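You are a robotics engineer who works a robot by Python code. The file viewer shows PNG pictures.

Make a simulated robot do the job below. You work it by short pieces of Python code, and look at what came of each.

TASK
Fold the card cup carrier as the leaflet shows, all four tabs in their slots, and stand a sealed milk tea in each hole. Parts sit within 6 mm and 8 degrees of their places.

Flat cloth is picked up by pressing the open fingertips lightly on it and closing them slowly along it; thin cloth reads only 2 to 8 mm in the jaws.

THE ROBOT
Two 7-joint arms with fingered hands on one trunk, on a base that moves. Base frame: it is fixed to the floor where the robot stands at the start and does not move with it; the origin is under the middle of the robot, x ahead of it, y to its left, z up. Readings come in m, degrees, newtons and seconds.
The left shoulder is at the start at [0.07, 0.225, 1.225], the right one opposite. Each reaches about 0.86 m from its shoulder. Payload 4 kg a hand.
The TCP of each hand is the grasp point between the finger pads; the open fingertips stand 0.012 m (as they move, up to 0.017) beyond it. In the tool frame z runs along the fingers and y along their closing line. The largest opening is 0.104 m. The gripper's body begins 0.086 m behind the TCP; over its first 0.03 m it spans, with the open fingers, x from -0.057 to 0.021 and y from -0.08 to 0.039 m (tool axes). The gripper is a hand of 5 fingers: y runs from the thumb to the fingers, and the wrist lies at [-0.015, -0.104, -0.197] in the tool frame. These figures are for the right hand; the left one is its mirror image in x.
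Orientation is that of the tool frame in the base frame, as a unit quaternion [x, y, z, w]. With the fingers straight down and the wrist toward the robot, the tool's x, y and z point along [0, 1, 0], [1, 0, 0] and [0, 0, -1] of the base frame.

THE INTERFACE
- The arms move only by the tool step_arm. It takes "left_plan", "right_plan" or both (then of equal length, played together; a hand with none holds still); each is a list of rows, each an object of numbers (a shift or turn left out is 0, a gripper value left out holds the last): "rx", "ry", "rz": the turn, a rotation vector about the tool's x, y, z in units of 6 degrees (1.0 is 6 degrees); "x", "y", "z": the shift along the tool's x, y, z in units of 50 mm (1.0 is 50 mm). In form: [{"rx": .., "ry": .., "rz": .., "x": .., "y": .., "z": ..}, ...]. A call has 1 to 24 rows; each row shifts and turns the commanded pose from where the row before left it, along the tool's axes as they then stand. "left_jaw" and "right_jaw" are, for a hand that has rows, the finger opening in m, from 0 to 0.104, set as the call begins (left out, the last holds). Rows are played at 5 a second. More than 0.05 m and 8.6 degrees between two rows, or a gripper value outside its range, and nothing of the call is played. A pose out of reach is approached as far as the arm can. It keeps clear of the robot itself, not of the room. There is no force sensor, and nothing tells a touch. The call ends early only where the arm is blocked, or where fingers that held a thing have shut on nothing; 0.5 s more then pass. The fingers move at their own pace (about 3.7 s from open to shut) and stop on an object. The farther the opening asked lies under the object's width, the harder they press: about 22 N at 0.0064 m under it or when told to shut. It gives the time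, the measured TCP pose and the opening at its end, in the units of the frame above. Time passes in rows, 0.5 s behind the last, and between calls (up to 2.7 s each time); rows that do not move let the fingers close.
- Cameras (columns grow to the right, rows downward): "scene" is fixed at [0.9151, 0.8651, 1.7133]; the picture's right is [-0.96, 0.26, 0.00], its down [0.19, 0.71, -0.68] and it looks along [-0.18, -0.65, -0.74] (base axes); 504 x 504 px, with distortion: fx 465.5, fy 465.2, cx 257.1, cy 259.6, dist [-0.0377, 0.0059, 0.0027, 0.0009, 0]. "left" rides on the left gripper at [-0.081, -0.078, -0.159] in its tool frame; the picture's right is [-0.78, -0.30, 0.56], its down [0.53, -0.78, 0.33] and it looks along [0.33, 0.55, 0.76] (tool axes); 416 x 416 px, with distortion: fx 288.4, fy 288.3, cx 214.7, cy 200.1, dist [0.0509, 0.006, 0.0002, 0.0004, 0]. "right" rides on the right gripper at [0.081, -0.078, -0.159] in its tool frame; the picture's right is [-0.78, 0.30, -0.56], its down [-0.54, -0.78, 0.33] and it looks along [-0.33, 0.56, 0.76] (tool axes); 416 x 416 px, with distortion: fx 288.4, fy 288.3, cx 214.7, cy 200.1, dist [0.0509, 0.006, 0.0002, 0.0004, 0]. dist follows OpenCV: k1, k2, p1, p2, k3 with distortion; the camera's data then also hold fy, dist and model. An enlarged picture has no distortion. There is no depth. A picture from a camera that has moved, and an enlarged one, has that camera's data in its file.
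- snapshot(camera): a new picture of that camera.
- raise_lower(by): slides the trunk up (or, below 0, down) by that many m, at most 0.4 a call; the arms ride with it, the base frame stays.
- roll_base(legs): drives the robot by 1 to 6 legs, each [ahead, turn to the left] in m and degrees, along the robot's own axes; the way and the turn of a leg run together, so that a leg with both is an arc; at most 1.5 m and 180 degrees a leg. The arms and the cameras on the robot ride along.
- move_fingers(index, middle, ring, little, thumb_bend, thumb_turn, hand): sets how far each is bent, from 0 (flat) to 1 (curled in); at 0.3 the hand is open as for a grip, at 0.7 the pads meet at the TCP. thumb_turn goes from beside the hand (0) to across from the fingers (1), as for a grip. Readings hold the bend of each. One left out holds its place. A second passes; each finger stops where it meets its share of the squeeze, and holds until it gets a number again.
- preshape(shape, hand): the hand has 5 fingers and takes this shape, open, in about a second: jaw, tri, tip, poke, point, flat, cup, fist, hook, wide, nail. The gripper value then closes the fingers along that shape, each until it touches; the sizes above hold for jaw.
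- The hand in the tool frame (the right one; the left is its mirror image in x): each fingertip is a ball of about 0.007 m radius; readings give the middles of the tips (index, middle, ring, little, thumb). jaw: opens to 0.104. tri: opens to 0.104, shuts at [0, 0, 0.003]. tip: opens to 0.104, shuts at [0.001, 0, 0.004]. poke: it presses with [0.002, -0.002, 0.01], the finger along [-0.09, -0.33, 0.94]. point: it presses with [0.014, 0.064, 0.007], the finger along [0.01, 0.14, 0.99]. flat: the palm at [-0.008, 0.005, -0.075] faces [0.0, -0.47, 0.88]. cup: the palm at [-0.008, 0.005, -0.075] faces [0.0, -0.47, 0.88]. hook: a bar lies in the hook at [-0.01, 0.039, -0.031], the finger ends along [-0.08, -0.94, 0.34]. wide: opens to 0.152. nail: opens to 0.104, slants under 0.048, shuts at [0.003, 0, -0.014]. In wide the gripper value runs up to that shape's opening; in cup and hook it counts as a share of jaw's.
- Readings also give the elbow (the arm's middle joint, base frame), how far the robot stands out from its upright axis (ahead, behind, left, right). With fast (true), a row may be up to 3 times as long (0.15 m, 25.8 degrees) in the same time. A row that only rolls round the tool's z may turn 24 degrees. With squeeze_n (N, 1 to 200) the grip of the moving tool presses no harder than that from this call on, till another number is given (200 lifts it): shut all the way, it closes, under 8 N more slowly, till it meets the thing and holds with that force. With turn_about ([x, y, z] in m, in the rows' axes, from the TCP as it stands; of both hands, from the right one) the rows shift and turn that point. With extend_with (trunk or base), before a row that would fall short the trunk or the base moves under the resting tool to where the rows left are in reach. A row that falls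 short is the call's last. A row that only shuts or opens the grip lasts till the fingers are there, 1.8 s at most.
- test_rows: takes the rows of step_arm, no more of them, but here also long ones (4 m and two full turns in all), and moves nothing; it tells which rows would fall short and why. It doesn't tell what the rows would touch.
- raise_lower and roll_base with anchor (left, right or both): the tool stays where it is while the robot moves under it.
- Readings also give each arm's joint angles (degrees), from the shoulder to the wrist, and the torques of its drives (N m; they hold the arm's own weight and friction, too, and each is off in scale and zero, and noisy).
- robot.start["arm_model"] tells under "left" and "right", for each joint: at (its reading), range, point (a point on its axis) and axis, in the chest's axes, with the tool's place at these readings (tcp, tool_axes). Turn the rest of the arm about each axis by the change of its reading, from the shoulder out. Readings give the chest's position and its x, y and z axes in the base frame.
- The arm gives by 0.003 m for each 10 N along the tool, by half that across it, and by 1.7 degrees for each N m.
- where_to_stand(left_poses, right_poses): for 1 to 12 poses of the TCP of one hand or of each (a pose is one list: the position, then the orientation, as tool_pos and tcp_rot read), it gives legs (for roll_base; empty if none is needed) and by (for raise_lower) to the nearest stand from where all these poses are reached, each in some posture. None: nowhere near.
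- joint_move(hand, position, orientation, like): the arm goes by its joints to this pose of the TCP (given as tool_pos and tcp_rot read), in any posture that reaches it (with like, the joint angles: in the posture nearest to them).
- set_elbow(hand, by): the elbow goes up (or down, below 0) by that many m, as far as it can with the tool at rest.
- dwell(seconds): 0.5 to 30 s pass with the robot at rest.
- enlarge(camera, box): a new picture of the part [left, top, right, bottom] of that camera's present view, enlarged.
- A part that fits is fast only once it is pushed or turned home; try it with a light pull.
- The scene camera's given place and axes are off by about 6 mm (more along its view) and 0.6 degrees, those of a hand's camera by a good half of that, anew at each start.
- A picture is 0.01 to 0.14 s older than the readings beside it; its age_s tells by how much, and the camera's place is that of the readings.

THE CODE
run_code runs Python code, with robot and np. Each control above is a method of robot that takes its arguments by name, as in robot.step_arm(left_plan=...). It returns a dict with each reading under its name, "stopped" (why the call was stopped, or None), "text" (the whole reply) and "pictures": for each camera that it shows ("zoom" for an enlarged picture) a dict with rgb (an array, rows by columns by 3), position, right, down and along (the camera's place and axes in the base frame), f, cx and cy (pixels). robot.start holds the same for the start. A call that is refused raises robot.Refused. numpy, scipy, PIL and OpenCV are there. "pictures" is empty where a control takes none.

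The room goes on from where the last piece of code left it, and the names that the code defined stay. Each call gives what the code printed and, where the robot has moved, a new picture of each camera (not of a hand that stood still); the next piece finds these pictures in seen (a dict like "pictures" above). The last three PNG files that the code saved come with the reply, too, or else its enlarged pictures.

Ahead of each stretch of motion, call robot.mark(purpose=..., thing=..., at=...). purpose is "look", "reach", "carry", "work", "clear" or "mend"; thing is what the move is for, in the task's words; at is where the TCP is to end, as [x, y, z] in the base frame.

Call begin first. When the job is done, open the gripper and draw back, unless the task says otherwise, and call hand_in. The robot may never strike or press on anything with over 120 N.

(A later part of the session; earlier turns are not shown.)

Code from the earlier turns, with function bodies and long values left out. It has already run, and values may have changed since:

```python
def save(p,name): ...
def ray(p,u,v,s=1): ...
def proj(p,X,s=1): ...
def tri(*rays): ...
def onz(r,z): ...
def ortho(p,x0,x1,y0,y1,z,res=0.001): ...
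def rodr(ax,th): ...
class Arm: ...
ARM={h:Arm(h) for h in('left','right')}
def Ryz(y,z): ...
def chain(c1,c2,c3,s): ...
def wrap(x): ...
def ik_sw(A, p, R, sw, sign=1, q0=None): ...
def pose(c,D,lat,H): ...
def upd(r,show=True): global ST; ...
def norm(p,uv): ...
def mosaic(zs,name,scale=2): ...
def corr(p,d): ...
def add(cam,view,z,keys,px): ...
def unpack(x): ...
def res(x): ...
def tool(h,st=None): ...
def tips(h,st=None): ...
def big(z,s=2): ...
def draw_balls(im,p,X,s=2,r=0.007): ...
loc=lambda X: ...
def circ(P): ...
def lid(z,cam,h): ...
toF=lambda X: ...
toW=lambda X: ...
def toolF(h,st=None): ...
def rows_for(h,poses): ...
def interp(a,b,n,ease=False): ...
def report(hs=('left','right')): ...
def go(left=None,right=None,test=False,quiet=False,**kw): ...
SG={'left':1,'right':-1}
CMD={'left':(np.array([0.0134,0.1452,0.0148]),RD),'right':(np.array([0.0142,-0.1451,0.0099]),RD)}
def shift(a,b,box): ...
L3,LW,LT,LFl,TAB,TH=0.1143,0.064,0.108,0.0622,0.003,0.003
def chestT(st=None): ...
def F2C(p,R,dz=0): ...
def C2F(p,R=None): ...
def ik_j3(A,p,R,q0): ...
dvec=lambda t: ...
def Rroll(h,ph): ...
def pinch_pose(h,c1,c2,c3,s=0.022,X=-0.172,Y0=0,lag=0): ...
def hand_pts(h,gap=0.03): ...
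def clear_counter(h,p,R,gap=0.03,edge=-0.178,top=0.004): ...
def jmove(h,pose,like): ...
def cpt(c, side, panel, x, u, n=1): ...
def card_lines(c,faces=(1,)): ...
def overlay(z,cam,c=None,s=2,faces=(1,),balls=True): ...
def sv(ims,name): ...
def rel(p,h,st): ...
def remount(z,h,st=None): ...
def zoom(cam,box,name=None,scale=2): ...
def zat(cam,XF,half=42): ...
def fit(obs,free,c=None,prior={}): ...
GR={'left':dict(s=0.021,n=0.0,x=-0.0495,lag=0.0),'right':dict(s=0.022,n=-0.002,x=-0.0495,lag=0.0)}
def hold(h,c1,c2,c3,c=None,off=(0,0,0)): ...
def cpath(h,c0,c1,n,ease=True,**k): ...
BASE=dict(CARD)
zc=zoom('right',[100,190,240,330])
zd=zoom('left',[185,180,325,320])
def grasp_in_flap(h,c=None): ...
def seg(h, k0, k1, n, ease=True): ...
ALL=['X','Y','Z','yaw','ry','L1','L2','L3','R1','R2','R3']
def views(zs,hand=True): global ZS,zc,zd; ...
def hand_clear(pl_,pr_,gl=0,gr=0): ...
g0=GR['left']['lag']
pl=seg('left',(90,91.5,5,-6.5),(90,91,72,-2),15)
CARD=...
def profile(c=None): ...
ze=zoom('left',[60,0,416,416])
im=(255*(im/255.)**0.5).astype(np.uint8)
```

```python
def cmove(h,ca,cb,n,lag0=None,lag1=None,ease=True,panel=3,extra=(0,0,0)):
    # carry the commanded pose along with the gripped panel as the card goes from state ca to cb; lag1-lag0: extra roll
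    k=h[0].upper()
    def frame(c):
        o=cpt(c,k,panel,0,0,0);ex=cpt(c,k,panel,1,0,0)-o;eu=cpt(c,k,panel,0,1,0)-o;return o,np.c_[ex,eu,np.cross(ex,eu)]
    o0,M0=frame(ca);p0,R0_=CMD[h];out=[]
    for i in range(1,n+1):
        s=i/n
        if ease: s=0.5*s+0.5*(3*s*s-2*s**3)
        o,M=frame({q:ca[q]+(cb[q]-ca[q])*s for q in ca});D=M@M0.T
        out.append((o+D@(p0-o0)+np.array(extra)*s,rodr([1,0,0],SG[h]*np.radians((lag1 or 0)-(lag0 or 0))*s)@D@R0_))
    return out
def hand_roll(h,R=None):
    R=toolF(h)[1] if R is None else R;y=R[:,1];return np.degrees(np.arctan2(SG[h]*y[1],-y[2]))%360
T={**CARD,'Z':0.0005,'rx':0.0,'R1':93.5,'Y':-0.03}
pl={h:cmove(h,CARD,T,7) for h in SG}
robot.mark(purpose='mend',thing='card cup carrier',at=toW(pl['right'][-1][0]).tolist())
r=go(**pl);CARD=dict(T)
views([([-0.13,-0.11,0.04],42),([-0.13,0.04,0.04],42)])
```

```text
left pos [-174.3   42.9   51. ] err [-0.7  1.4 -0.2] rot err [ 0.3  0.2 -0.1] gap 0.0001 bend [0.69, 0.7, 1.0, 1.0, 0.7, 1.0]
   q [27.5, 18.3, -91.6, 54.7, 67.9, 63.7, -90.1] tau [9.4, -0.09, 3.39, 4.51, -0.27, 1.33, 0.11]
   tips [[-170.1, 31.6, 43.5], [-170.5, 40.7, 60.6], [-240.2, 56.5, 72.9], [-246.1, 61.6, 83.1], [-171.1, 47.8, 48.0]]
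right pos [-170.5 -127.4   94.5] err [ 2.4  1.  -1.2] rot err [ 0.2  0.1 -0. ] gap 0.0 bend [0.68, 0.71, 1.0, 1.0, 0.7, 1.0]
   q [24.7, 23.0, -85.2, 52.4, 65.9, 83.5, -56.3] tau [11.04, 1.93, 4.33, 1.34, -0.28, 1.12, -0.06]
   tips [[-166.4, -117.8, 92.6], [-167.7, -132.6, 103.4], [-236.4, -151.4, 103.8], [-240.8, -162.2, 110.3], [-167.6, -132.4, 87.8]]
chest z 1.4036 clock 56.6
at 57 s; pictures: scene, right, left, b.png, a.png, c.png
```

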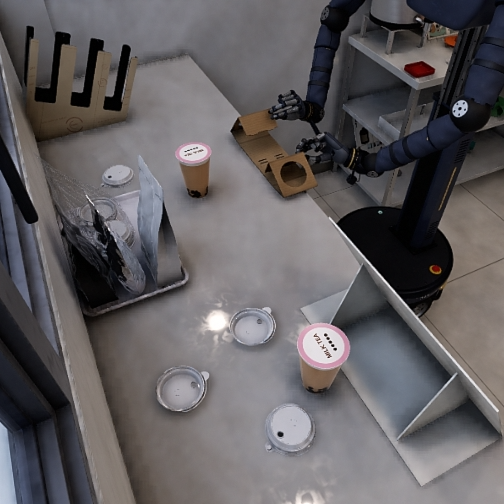

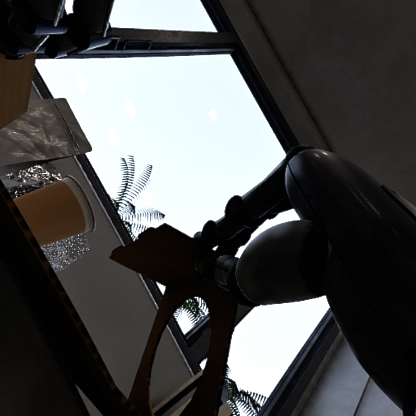

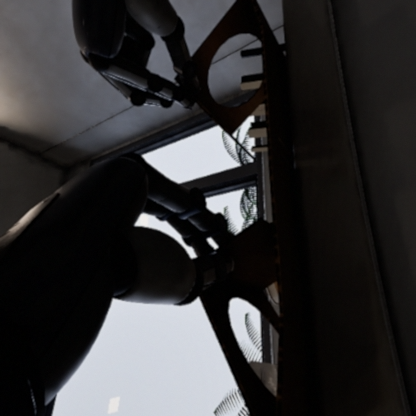

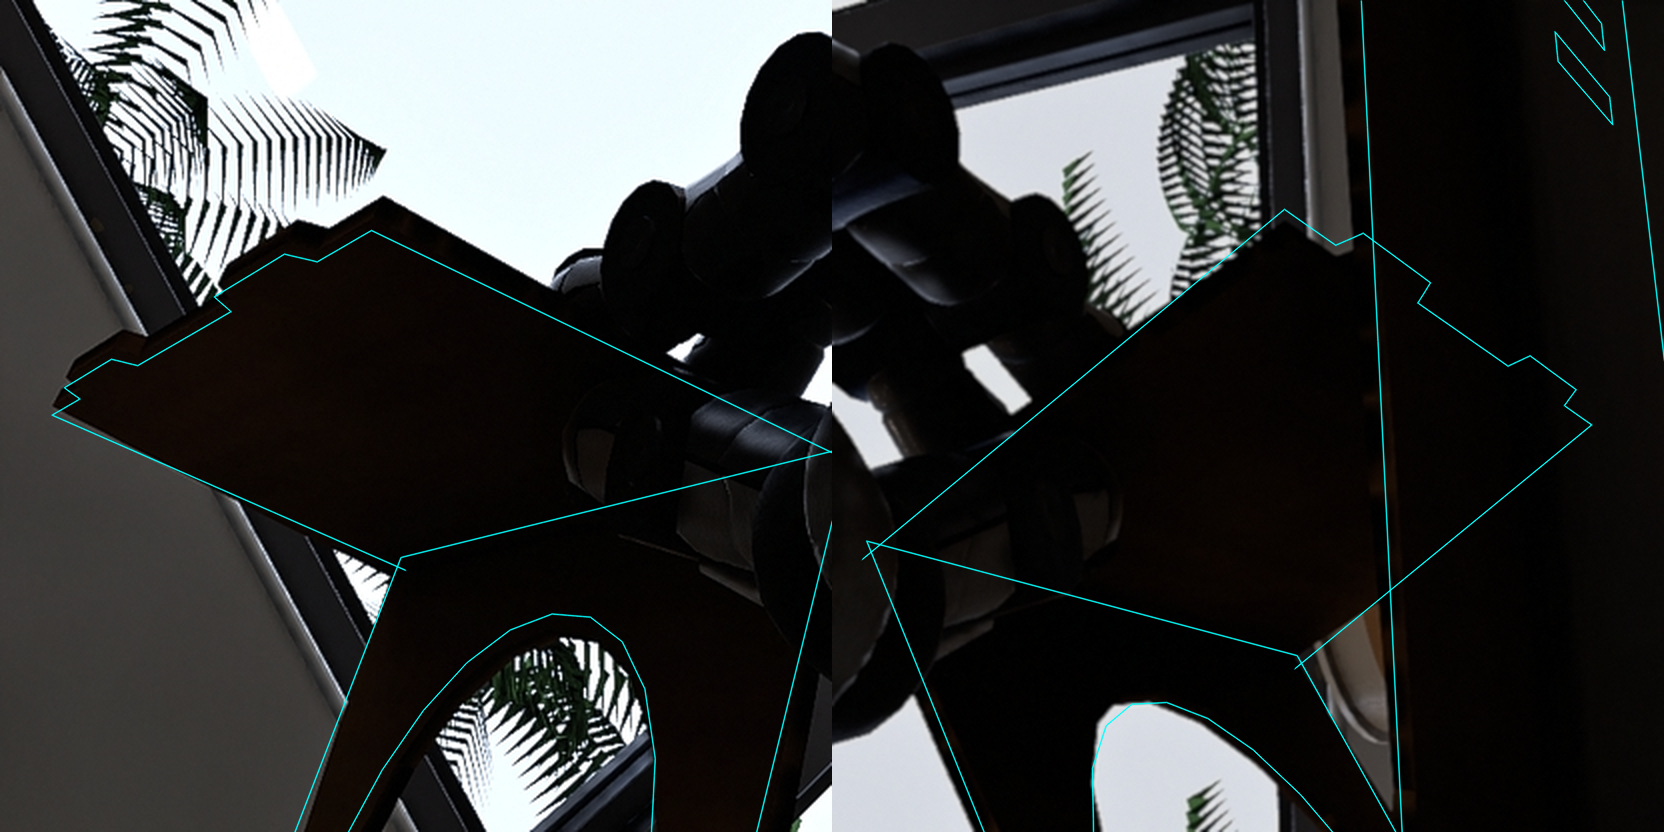

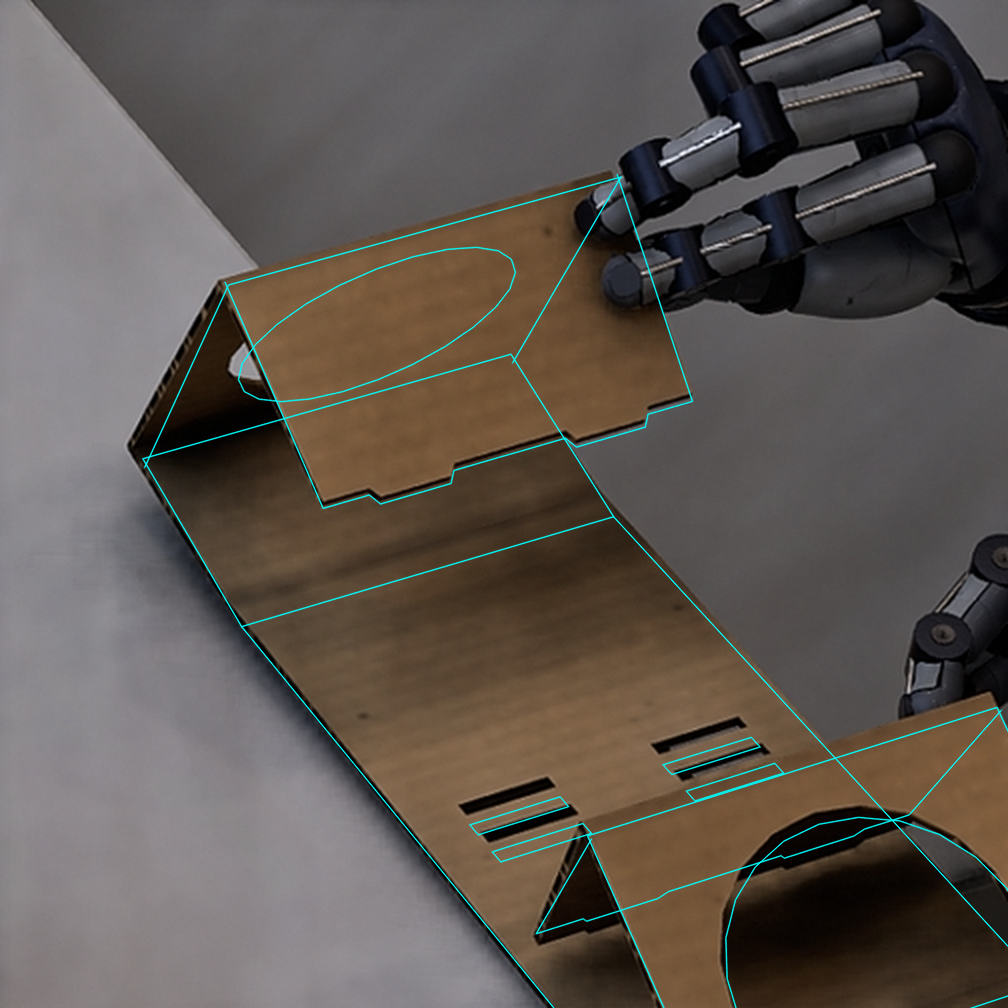

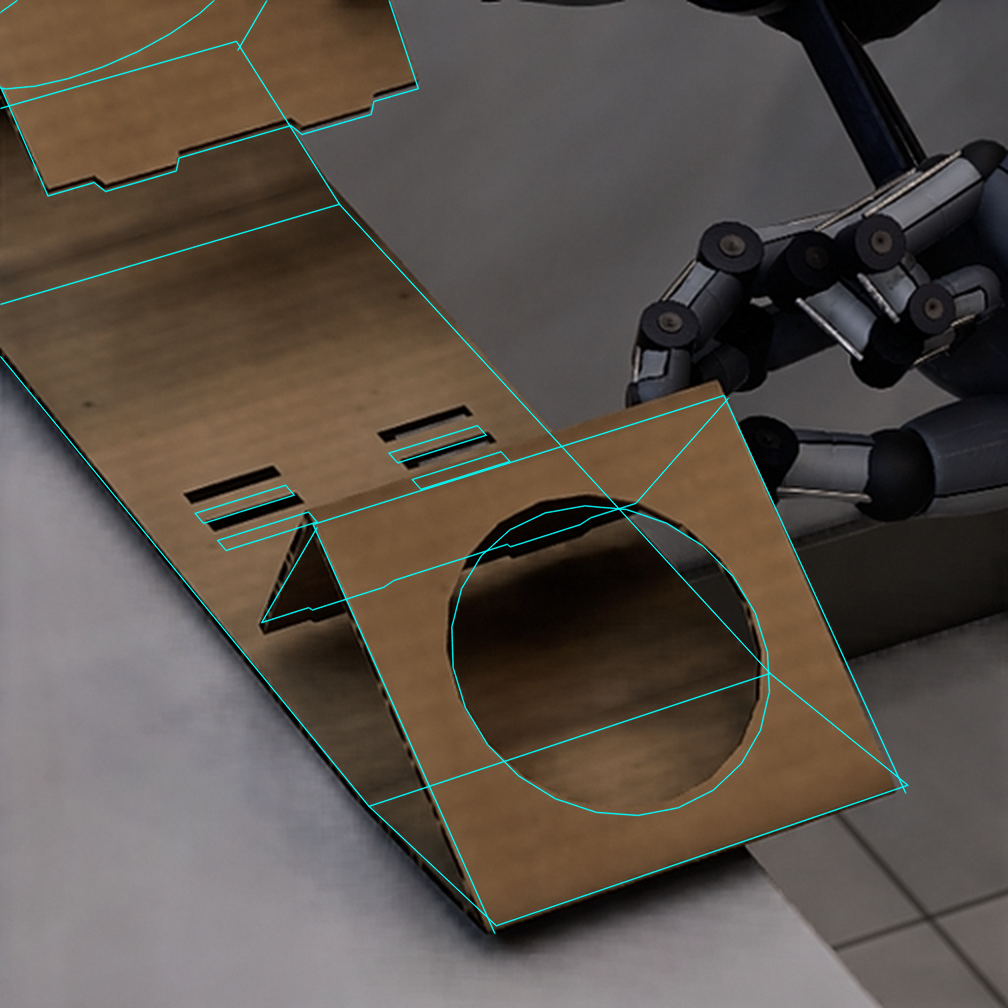

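```python
CARD=fit([('right',zc,('R',3,.053,LFl),(56,409)),('right',zc,('R',3,-.053,LFl,-1),(383,196)),('right',zc,('R',3,.056,.0015),(393,576)),
('left',zd,('L',3,-.053,LFl,-1),(454,219)),
('scene',ZS[0],('R',0,.041,.0087),(458,805)),('scene',ZS[0],('L',0,.041,.0087),(489,843)),('scene',ZS[0],('R',0,-.041,.0087),(740,717)),('scene',ZS[0],('R',2,.056,.0015),(134,444)),('scene',ZS[0],('R',3,.053,LFl,-1),(324,501)),('scene',ZS[0],('R',3,-.053,LFl,-1),(690,394)),
('scene',ZS[0],('R',0,.0462,.053),(363,716)),('scene',ZS[0],('R',0,-.0493,.0573),(678,607)),
('scene',ZS[1],('L',3,.053,LFl),(264,633)),('scene',ZS[1],('L',2,.056,LT,-1),(307,511)),('scene',ZS[1],('L',2,-.056,LT,-1),(718,379)),('scene',ZS[1],('L',2,-.056,0,-1),(903,786)),('scene',ZS[1],('L',2,.056,0,-1),(493,928))],ALL+['rx'])
profile()
robot.mark(purpose='mend',thing='base of the card cup carrier',at=toW([-0.173,-0.12,0.002]).tolist())
r=go(right=[CMD['right']],right_jaw=0.022,quiet=True)
views([([-0.13,-0.11,0.04],42)])
```

```text
{'X': -123.7, 'Y': -34.5, 'Z': 4.0, 'yaw': 1.3, 'rx': -1.3, 'ry': 0.7, 'L1': 95.4, 'L2': 140.3, 'L3': 8.1, 'R1': 88.4, 'R2': 116.5, 'R3': 9.9} res px [-2. -1.  2.  2. -0. -3. -1. -1.  0. -1.  0. -0. -0. -1. -1.  5. -2.  1.  3. -1.  1. -1.  1.  1.  1.  3.  3. -0.  3.  1. -5. -1. -5. -1.]
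L [[-28.8, 5.8], [79.1, 3.2], [142.6, 10.7], [52.1, 69.5], [21.9, 11.7]]
R [[-41.5, 6.1], [-149.4, 8.6], [-212.1, 21.1], [-146.0, 106.5], [-93.4, 68.0]]
at 58 s; pictures: scene, right, b.png, a.png
```

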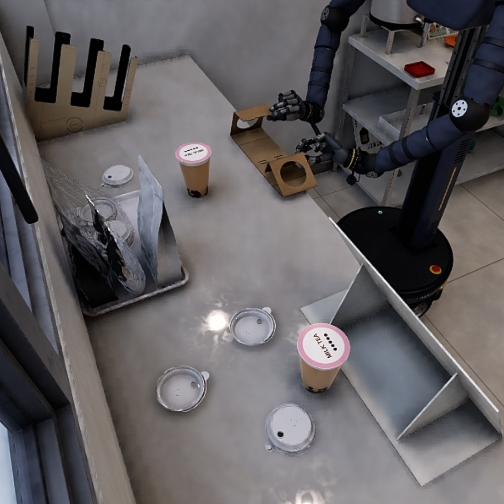

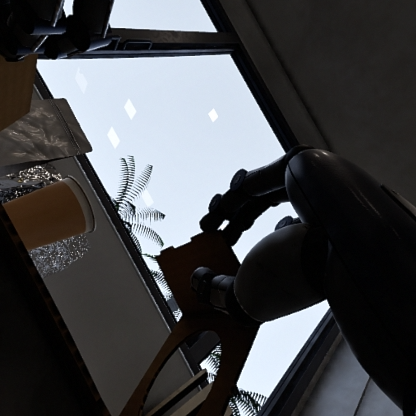

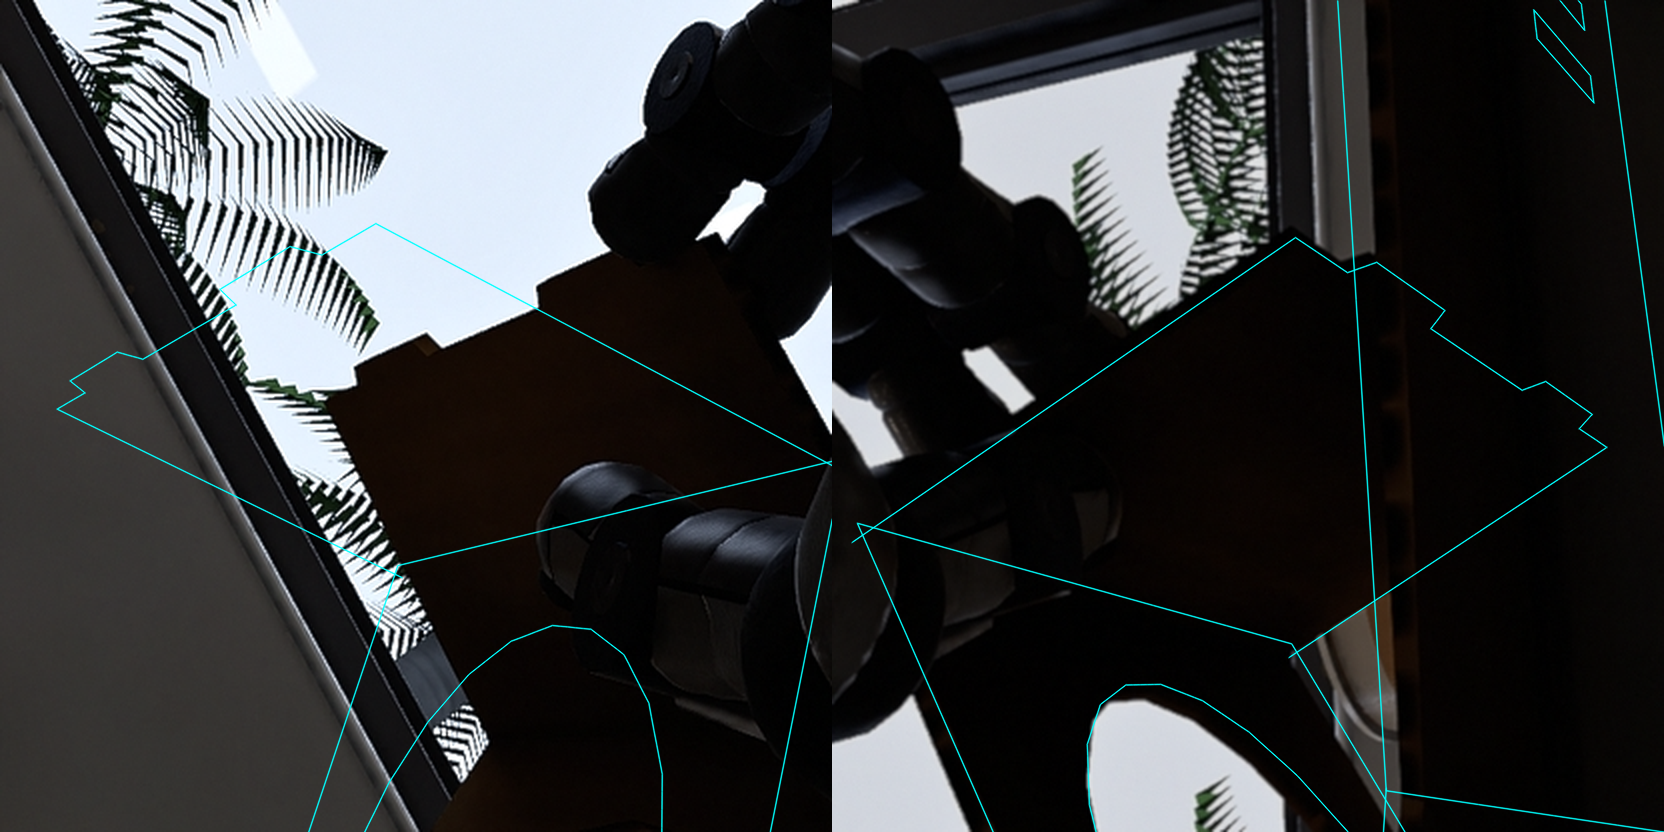

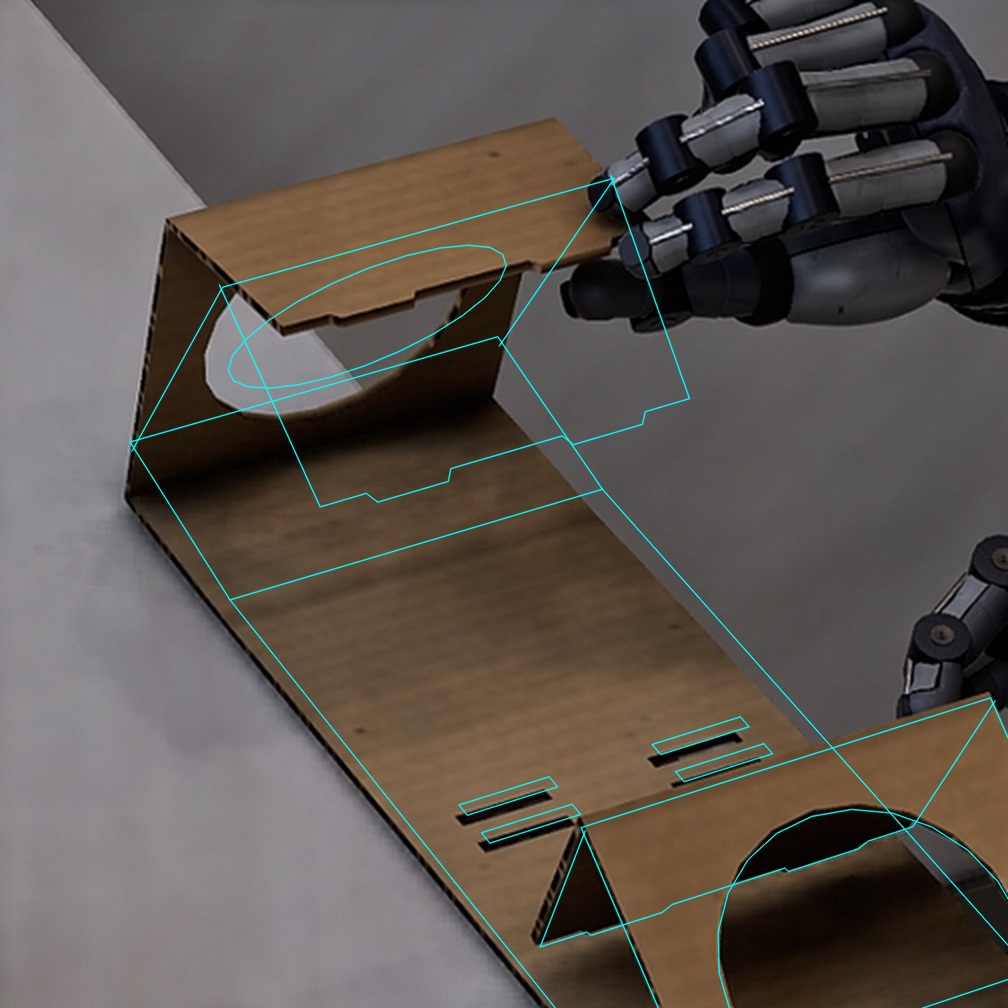

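```python
CARD.update(R3=1,R2=105,R1=72,rx=0,Z=0.0005)
CARD=fit([('right',zc,('R',3,.053,LFl),(332,404)),('right',zc,('R',3,.056,.0015),(489,742)),
('left',zd,('L',3,-.053,LFl,-1),(459,226)),
('scene',ZS[0],('R',0,.041,.0087),(455,816)),('scene',ZS[0],('L',0,.041,.0087),(485,853)),('scene',ZS[0],('R',0,-.041,.0087),(736,731)),('scene',ZS[0],('R',2,.056,.0015),(130,496)),('scene',ZS[0],('R',2,-.056,.0015),(495,397)),('scene',ZS[0],('R',3,.053,LFl,-1),(284,327)),
('scene',ZS[0],('R',3,.056,0,-1),(168,218)),('scene',ZS[0],('R',3,-.056,0,-1),(554,118)),
('scene',ZS[0],('R',0,.0462,.053),(360,731)),('scene',ZS[0],('R',0,-.0493,.0573),(675,626)),
('scene',ZS[0],('L',3,.053,LFl),(538,944)),('scene',ZS[0],('L',2,.056,LT,-1),(580,819)),('scene',ZS[0],('L',2,-.056,LT,-1),(990,692))],ALL,prior={'L3':(6,3),'R3':(1,2)})
profile()
ze=zoom('left',[60,0,416,416])
gam=lambda im:(255*(im/255.)**0.5).astype(np.uint8)
sv([gam(overlay(ze,'left',balls=False)),overlay(ZS[0],'scene')],'b.png')
```

```text
{'X': -122.6, 'Y': -34.9, 'Z': 0.1, 'yaw': 1.1, 'rx': 0, 'ry': 0.0, 'L1': 96.7, 'L2': 138.7, 'L3': 7.9, 'R1': 68.7, 'R2': 107.9, 'R3': 1.3} res px [-4. -2. -1.  2. -0. -1. -1. -0. -1. -0. -1.  0.  1.  1.  1. -0. -2. -3. -0. -2.  2. -3. -0. -1.  0.  1. -1.  2.  1. -2.  2.  1.  1.  0.]
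L [[-29.2, 1.6], [78.7, 1.6], [142.1, 10.4], [52.0, 69.8], [22.7, 11.6]]
R [[-41.9, 1.6], [-149.8, 1.6], [-213.8, 3.1], [-178.2, 105.0], [-113.0, 107.3]]
at 58 s; pictures: b.png
```

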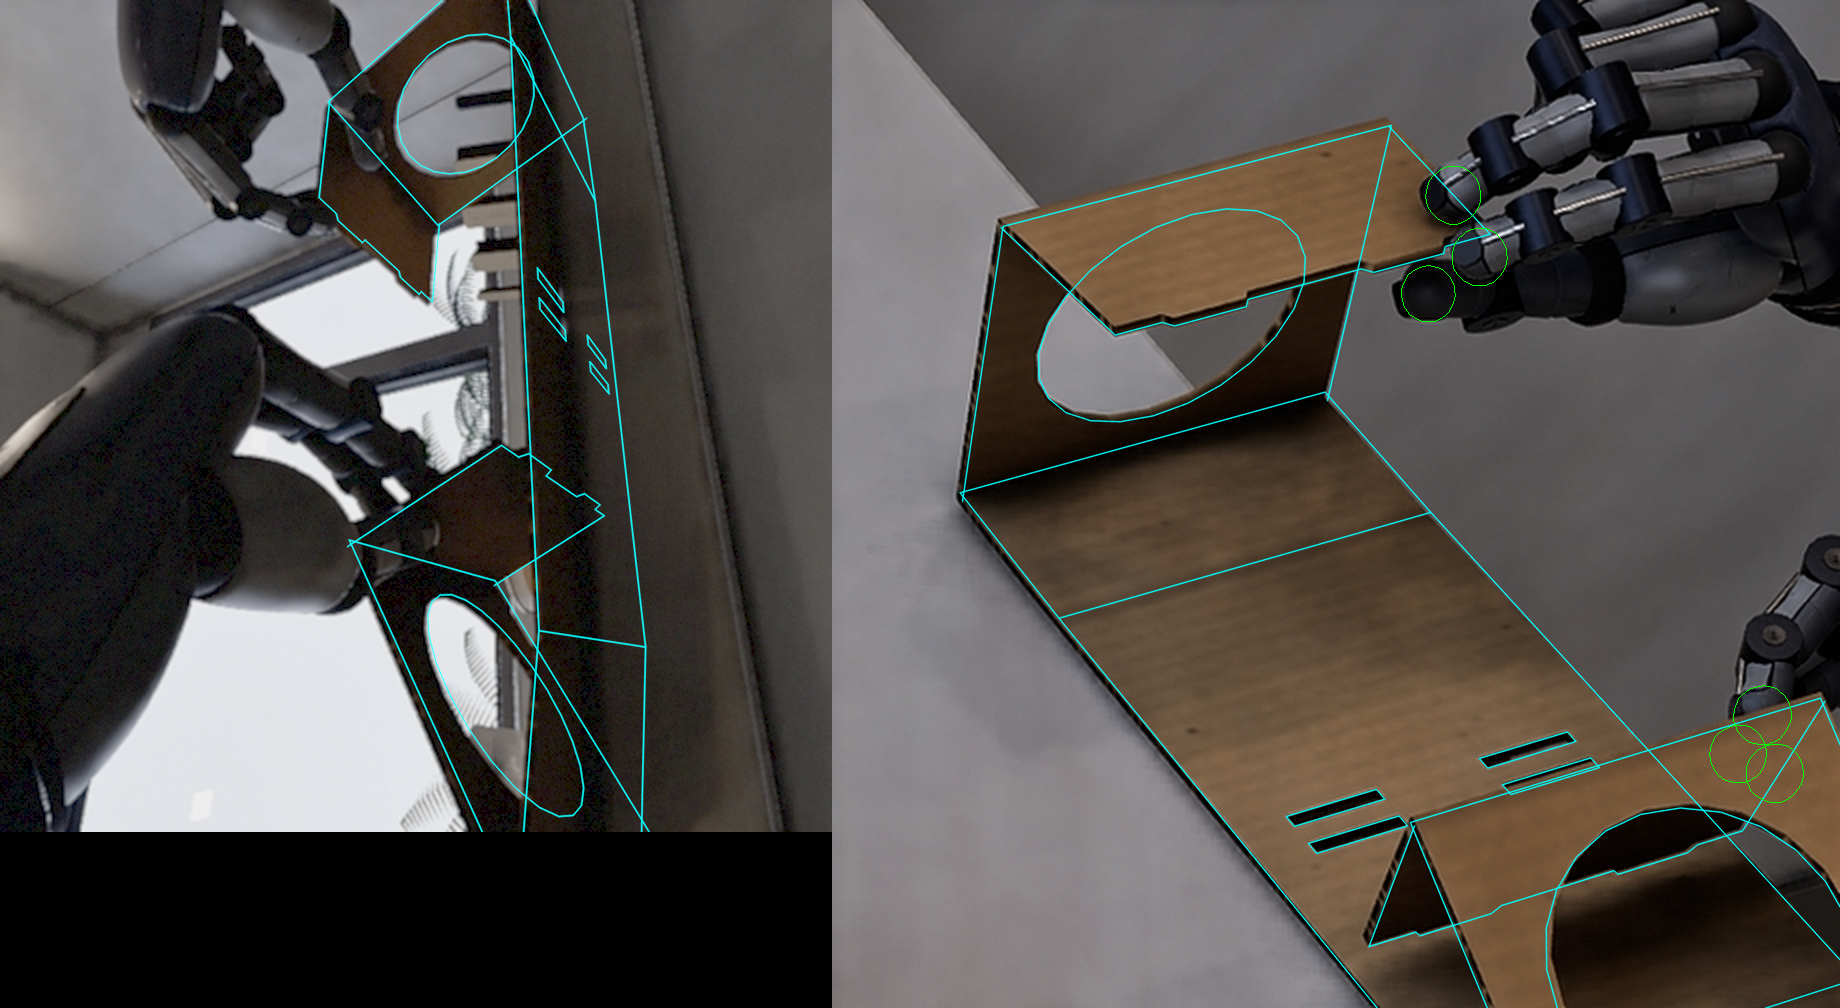

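```python
BASE=dict(CARD)
HB=(cpt(CARD,'R',0,-0.049,0.088,0),Rroll('right',180));print(HB[0])
for dz in (-0.09,-0.11,-0.14):
    print(dz,[ik_sw(ARM['right'],*F2C(*HB,dz),sw).round().tolist() for sw in (50,80)])
    GR['left'].update(lag=5,x=-0.051)
    print('  L',[ik_sw(ARM['left'],*F2C(*hold('left',90,90,92,c=BASE),dz),sw).round().tolist() for sw in (50,80,100)])
for s in np.linspace(0,1,6):
    k=np.array([97,139,8])*(1-s)+s*np.array([100,80,100]);ps=hold('left',*k,c=BASE);print(k,hand_clear(ps,HB),clear_counter('left',*ps,gap=0))
print(hand_clear(CMD['left'],(HB[0]+[-0.04,0,0.03],HB[1])),hand_clear(CMD['left'],(HB[0]+[-0.04,0,0.06],HB[1])))
```

```text
[-0.1698 -0.1239  0.0016]
-0.09 [[19.0, 7.0, -66.0, 34.0, 62.0, 93.0, -24.0], [27.0, 9.0, -96.0, 34.0, 90.0, 102.0, -26.0]]
  L [[23.0, 22.0, -75.0, 87.0, 100.0, 30.0, -161.0], [45.0, 22.0, -105.0, 87.0, 114.0, 50.0, -151.0], [58.0, 16.0, -125.0, 87.0, 124.0, 63.0, -143.0]]
-0.11 [[17.0, 12.0, -65.0, 46.0, 62.0, 90.0, -29.0], [29.0, 14.0, -96.0, 46.0, 89.0, 101.0, -32.0]]
  L [[24.0, 23.0, -74.0, 91.0, 106.0, 30.0, -167.0], [46.0, 23.0, -105.0, 91.0, 117.0, 50.0, -155.0], [60.0, 18.0, -124.0, 91.0, 126.0, 63.0, -146.0]]
-0.14 [[16.0, 17.0, -64.0, 58.0, 63.0, 86.0, -35.0], [30.0, 20.0, -96.0, 58.0, 89.0, 100.0, -39.0]]
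  L [[25.0, 25.0, -73.0, 97.0, 116.0, 30.0, -177.0], [49.0, 25.0, -104.0, 97.0, 122.0, 51.0, -160.0], [63.0, 19.0, -124.0, 97.0, 129.0, 63.0, -149.0]]
[ 97. 139.   8.] (0.075, (np.int64(20), np.int64(20))) (np.float64(0.028406966680615636), np.int64(10))
[ 97.6 127.2  26.4] (0.081, (np.int64(20), np.int64(20))) (np.float64(0.037438325682427075), np.int64(3))
[ 98.2 115.4  44.8] (0.082, (np.int64(20), np.int64(20))) (np.float64(0.039198571025742084), np.int64(3))
[ 98.8 103.6  63.2] (0.069, (np.int64(5), np.int64(5))) (np.float64(0.036432387777174384), np.int64(3))
[99.4 91.8 81.6] (0.05, (np.int64(13), np.int64(13))) (np.float64(0.02815289470823828), np.int64(3))
[100.  80. 100.] (0.029, (np.int64(6), np.int64(5))) (np.float64(0.014141262790335151), np.int64(3))
(0.074, (np.int64(20), np.int64(20))) (0.079, (np.int64(20), np.int64(20)))
at 58 s; pictures: none, as the robot has not moved
```

```python
p0,R0_=CMD['right']
pl=[(p0+[-0.004,0,0.006],R0_),(p0+[-0.012,0.001,0.012],Rroll('right',hand_roll('right',R0_)-4))]
pl+=interp(pl[-1],(np.array([-0.212,-0.122,0.112]),Rroll('right',180)),5)
go(right=pl,quiet=True)
r=upd(robot.raise_lower(by=-0.11,anchor='left'),False);print(r['stopped'])
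CMD['right']=(CMD['right'][0]+[0,0,-0.11],CMD['right'][1]);report()
views([([-0.13,-0.11,0.04],42)])
ze=zoom('left',[60,0,416,416]);zf=zoom('right',[0,0,416,416])
sv([gam(overlay(ze,'left',balls=False)),gam(overlay(zf,'right',balls=False))],'b.png');sv([overlay(ZS[0],'scene')],'a.png')
```

```text
None
left pos [-173.8   43.2   51.5] err [-0.1  1.7  0.3] rot err [ 0.1 -0.1 -0.1] gap 0.0001 bend [0.69, 0.7, 1.0, 1.0, 0.7, 1.0]
   q [30.7, 32.0, -87.2, 86.5, 78.5, 52.5, -108.2] tau [10.12, 0.99, 4.6, 6.02, -0.43, 1.3, 0.11]
   tips [[-169.5, 31.9, 44.0], [-170.0, 41.1, 61.2], [-239.8, 56.8, 73.0], [-245.7, 61.9, 83.2], [-170.5, 48.1, 48.5]]
right pos [-210.9 -122.2    1.6] err [ 1.1 -0.2 -0.4] rot err [-0.2 -0.1  0. ] gap 0.0224 bend [0.61, 0.62, 0.95, 0.96, 0.61, 1.0]
   q [19.1, 17.6, -81.6, 54.2, 74.3, 97.6, -36.6] tau [10.2, 0.11, 3.29, 1.77, -0.44, 0.92, -0.02]
   tips [[-206.7, -112.8, 18.9], [-207.4, -131.1, 19.0], [-265.1, -147.2, -5.2], [-272.8, -158.0, -5.6], [-208.0, -122.7, -17.7]]
chest z 1.294 clock 62.3
at 62 s; pictures: scene, right, b.png, a.png
```

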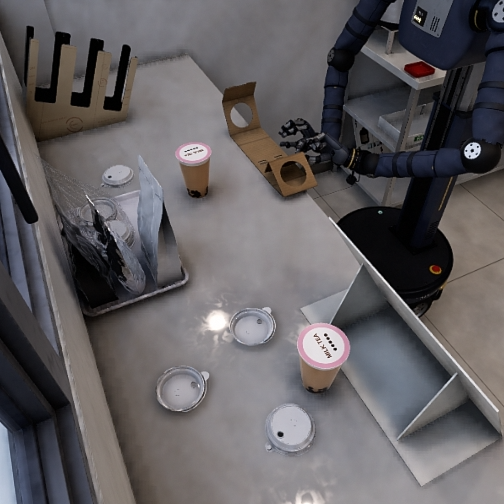

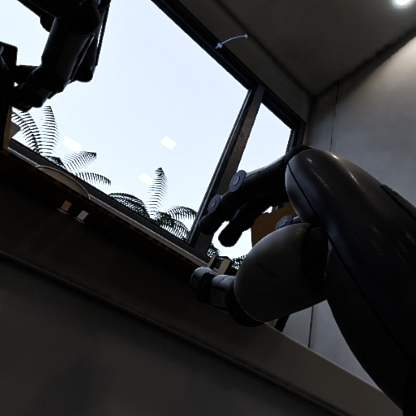

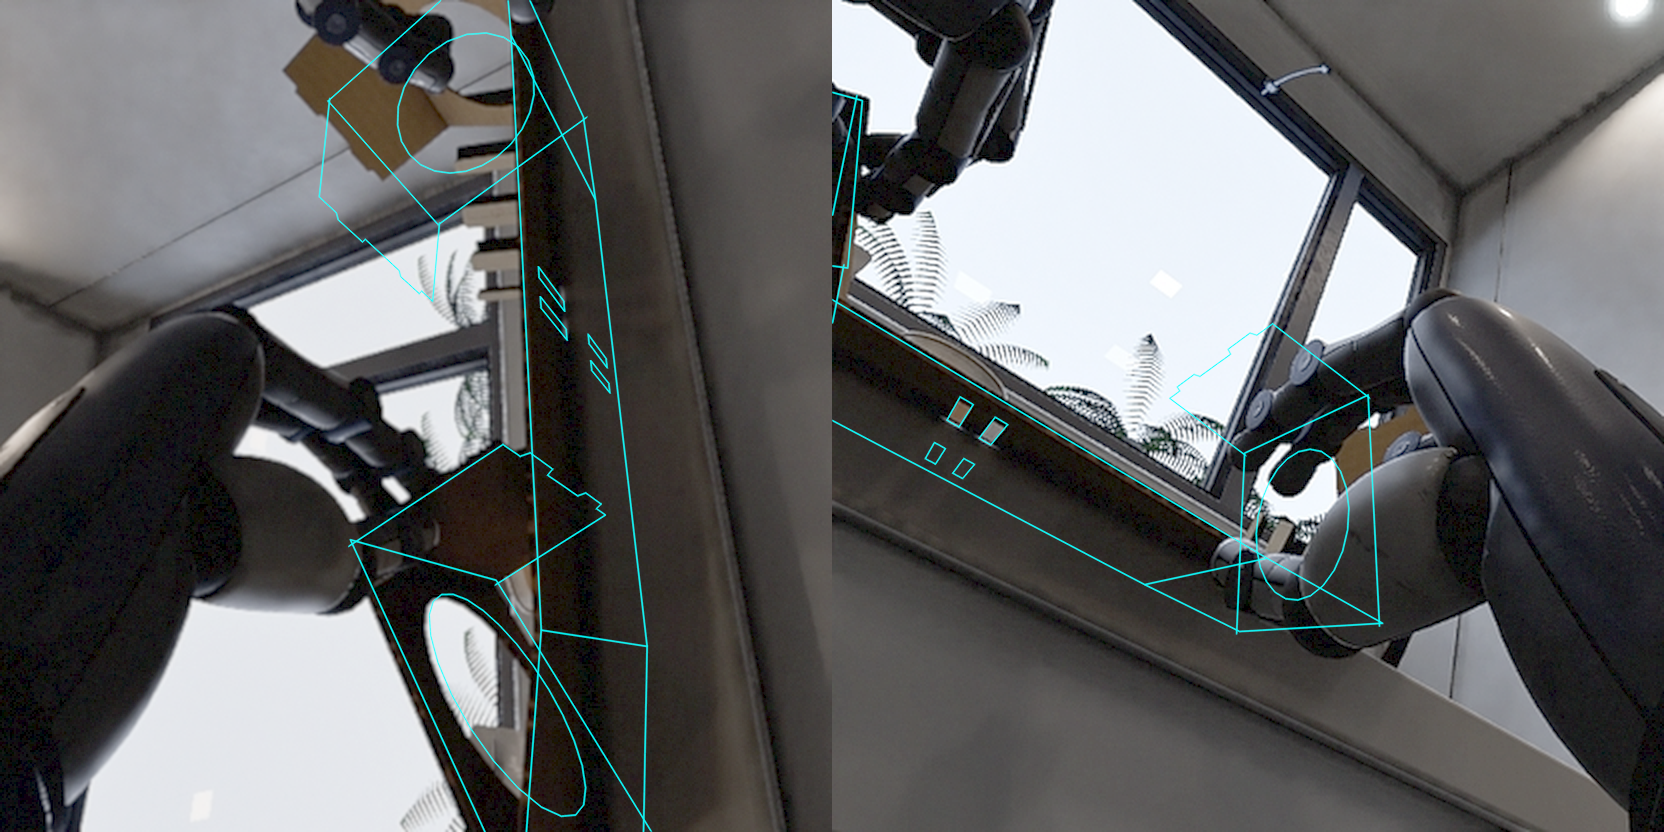

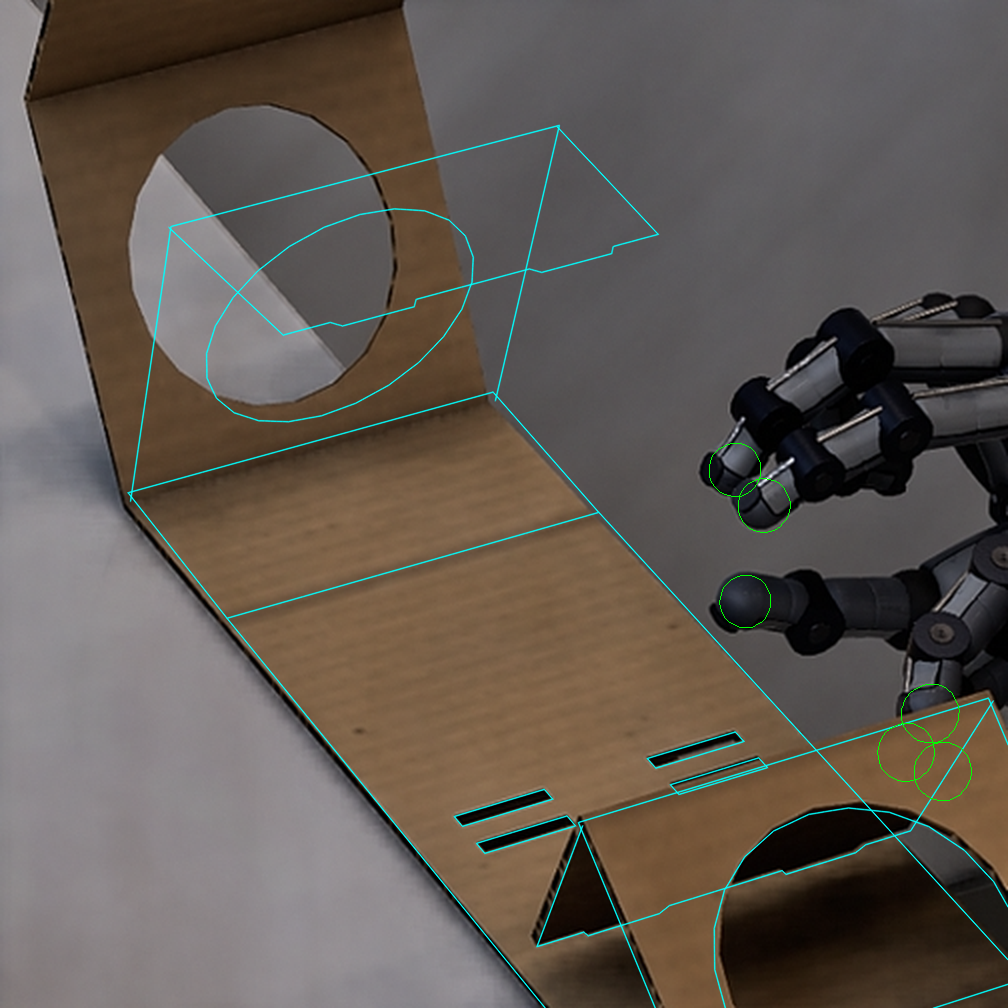

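```python
zg=zat('scene',[-0.13,-0.24,0.08],42)
HB=(np.array([-0.171,-0.122,0.0005]),Rroll('right',180))
go(right=interp(CMD['right'],HB,5,True),right_jaw=0.015,quiet=True)
r=go(right=[HB],right_jaw=0.0,squeeze_n=22)
CARD.update(R1=55,R2=58,R3=0)
robot.mark(purpose='work',thing='left wall and tabs of the card cup carrier',at=toW(hold('left',90,90,90,c=BASE)[0]).tolist())
T={**CARD,'L1':90,'L2':108,'L3':50}
r=go(left=cmove('left',CARD,T,9));CARD=T
views([([-0.13,0.0,0.04],42)])
ze=zoom('left',[60,0,416,416]);zf=zoom('right',[0,60,260,320])
sv([gam(overlay(ze,'left',balls=False)),gam(overlay(zf,'right',balls=False))],'b.png');sv([overlay(ZS[0],'scene',balls=False)],'a.png');sv([overlay(zg,'scene',balls=False)],'c.png')
```

```text
left pos [-173.8   43.3   50.8] err [-0.2  1.8 -0.4] rot err [ 0.1 -0.1 -0.2] gap 0.0001 bend [0.69, 0.7, 1.0, 1.0, 0.7, 1.0]
   q [30.7, 31.9, -87.3, 86.4, 78.4, 52.6, -108.0] tau [9.65, 1.12, 5.07, 6.79, -0.41, 1.14, 0.05]
   tips [[-169.6, 32.0, 43.3], [-170.1, 41.2, 60.5], [-239.9, 57.0, 72.3], [-245.8, 62.2, 82.4], [-170.6, 48.2, 47.8]]
right pos [-169.5 -122.6    1.5] err [ 1.5 -0.6  1. ] rot err [-0.1  0.   0. ] gap 0.0 bend [0.69, 0.7, 0.97, 0.97, 0.71, 1.0]
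   q [22.4, 13.8, -79.5, 45.5, 74.9, 95.0, -31.3] tau [10.1, -0.2, 2.98, 1.43, -0.31, 0.61, -0.04]
   tips [[-165.9, -113.1, 8.4], [-166.8, -130.6, 8.0], [-228.2, -147.0, -4.8], [-233.7, -159.0, -6.5], [-167.2, -121.9, -2.8]]
chest z 1.2941 clock 65.0
left pos [-173.5   11.5   71.6] err [-0.5  0.6 -0.1] rot err [-0.1  0.2 -0.1] gap 0.0001 bend [0.7, 0.7, 1.0, 1.0, 0.7, 1.0]
   q [30.3, 30.1, -84.1, 91.3, 85.0, 46.2, -120.8] tau [9.63, 0.49, 4.88, 7.68, -0.53, 0.8, 0.15]
   tips [[-169.3, 1.9, 63.4], [-169.7, 8.6, 81.1], [-239.5, 23.4, 94.5], [-245.3, 27.8, 105.1], [-171.0, 16.2, 68.6]]
right pos [-170.2 -125.7    2.1] err [ 0.8 -3.7  1.6] rot err [ 0.  -0.3 -0.5] gap 0.0003 bend [0.68, 0.7, 1.0, 1.0, 0.71, 1.0]
   q [22.4, 13.7, -79.4, 45.4, 75.0, 95.3, -31.2] tau [8.58, -1.25, 1.68, 1.69, -0.63, -0.57, -0.02]
   tips [[-165.2, -116.0, 9.3], [-167.1, -133.7, 7.9], [-236.7, -150.2, -2.6], [-240.1, -161.9, -3.6], [-168.0, -123.7, -2.0]]
chest z 1.2941 clock 67.2
at 67 s; pictures: scene, right, left, b.png, a.png, c.png
```

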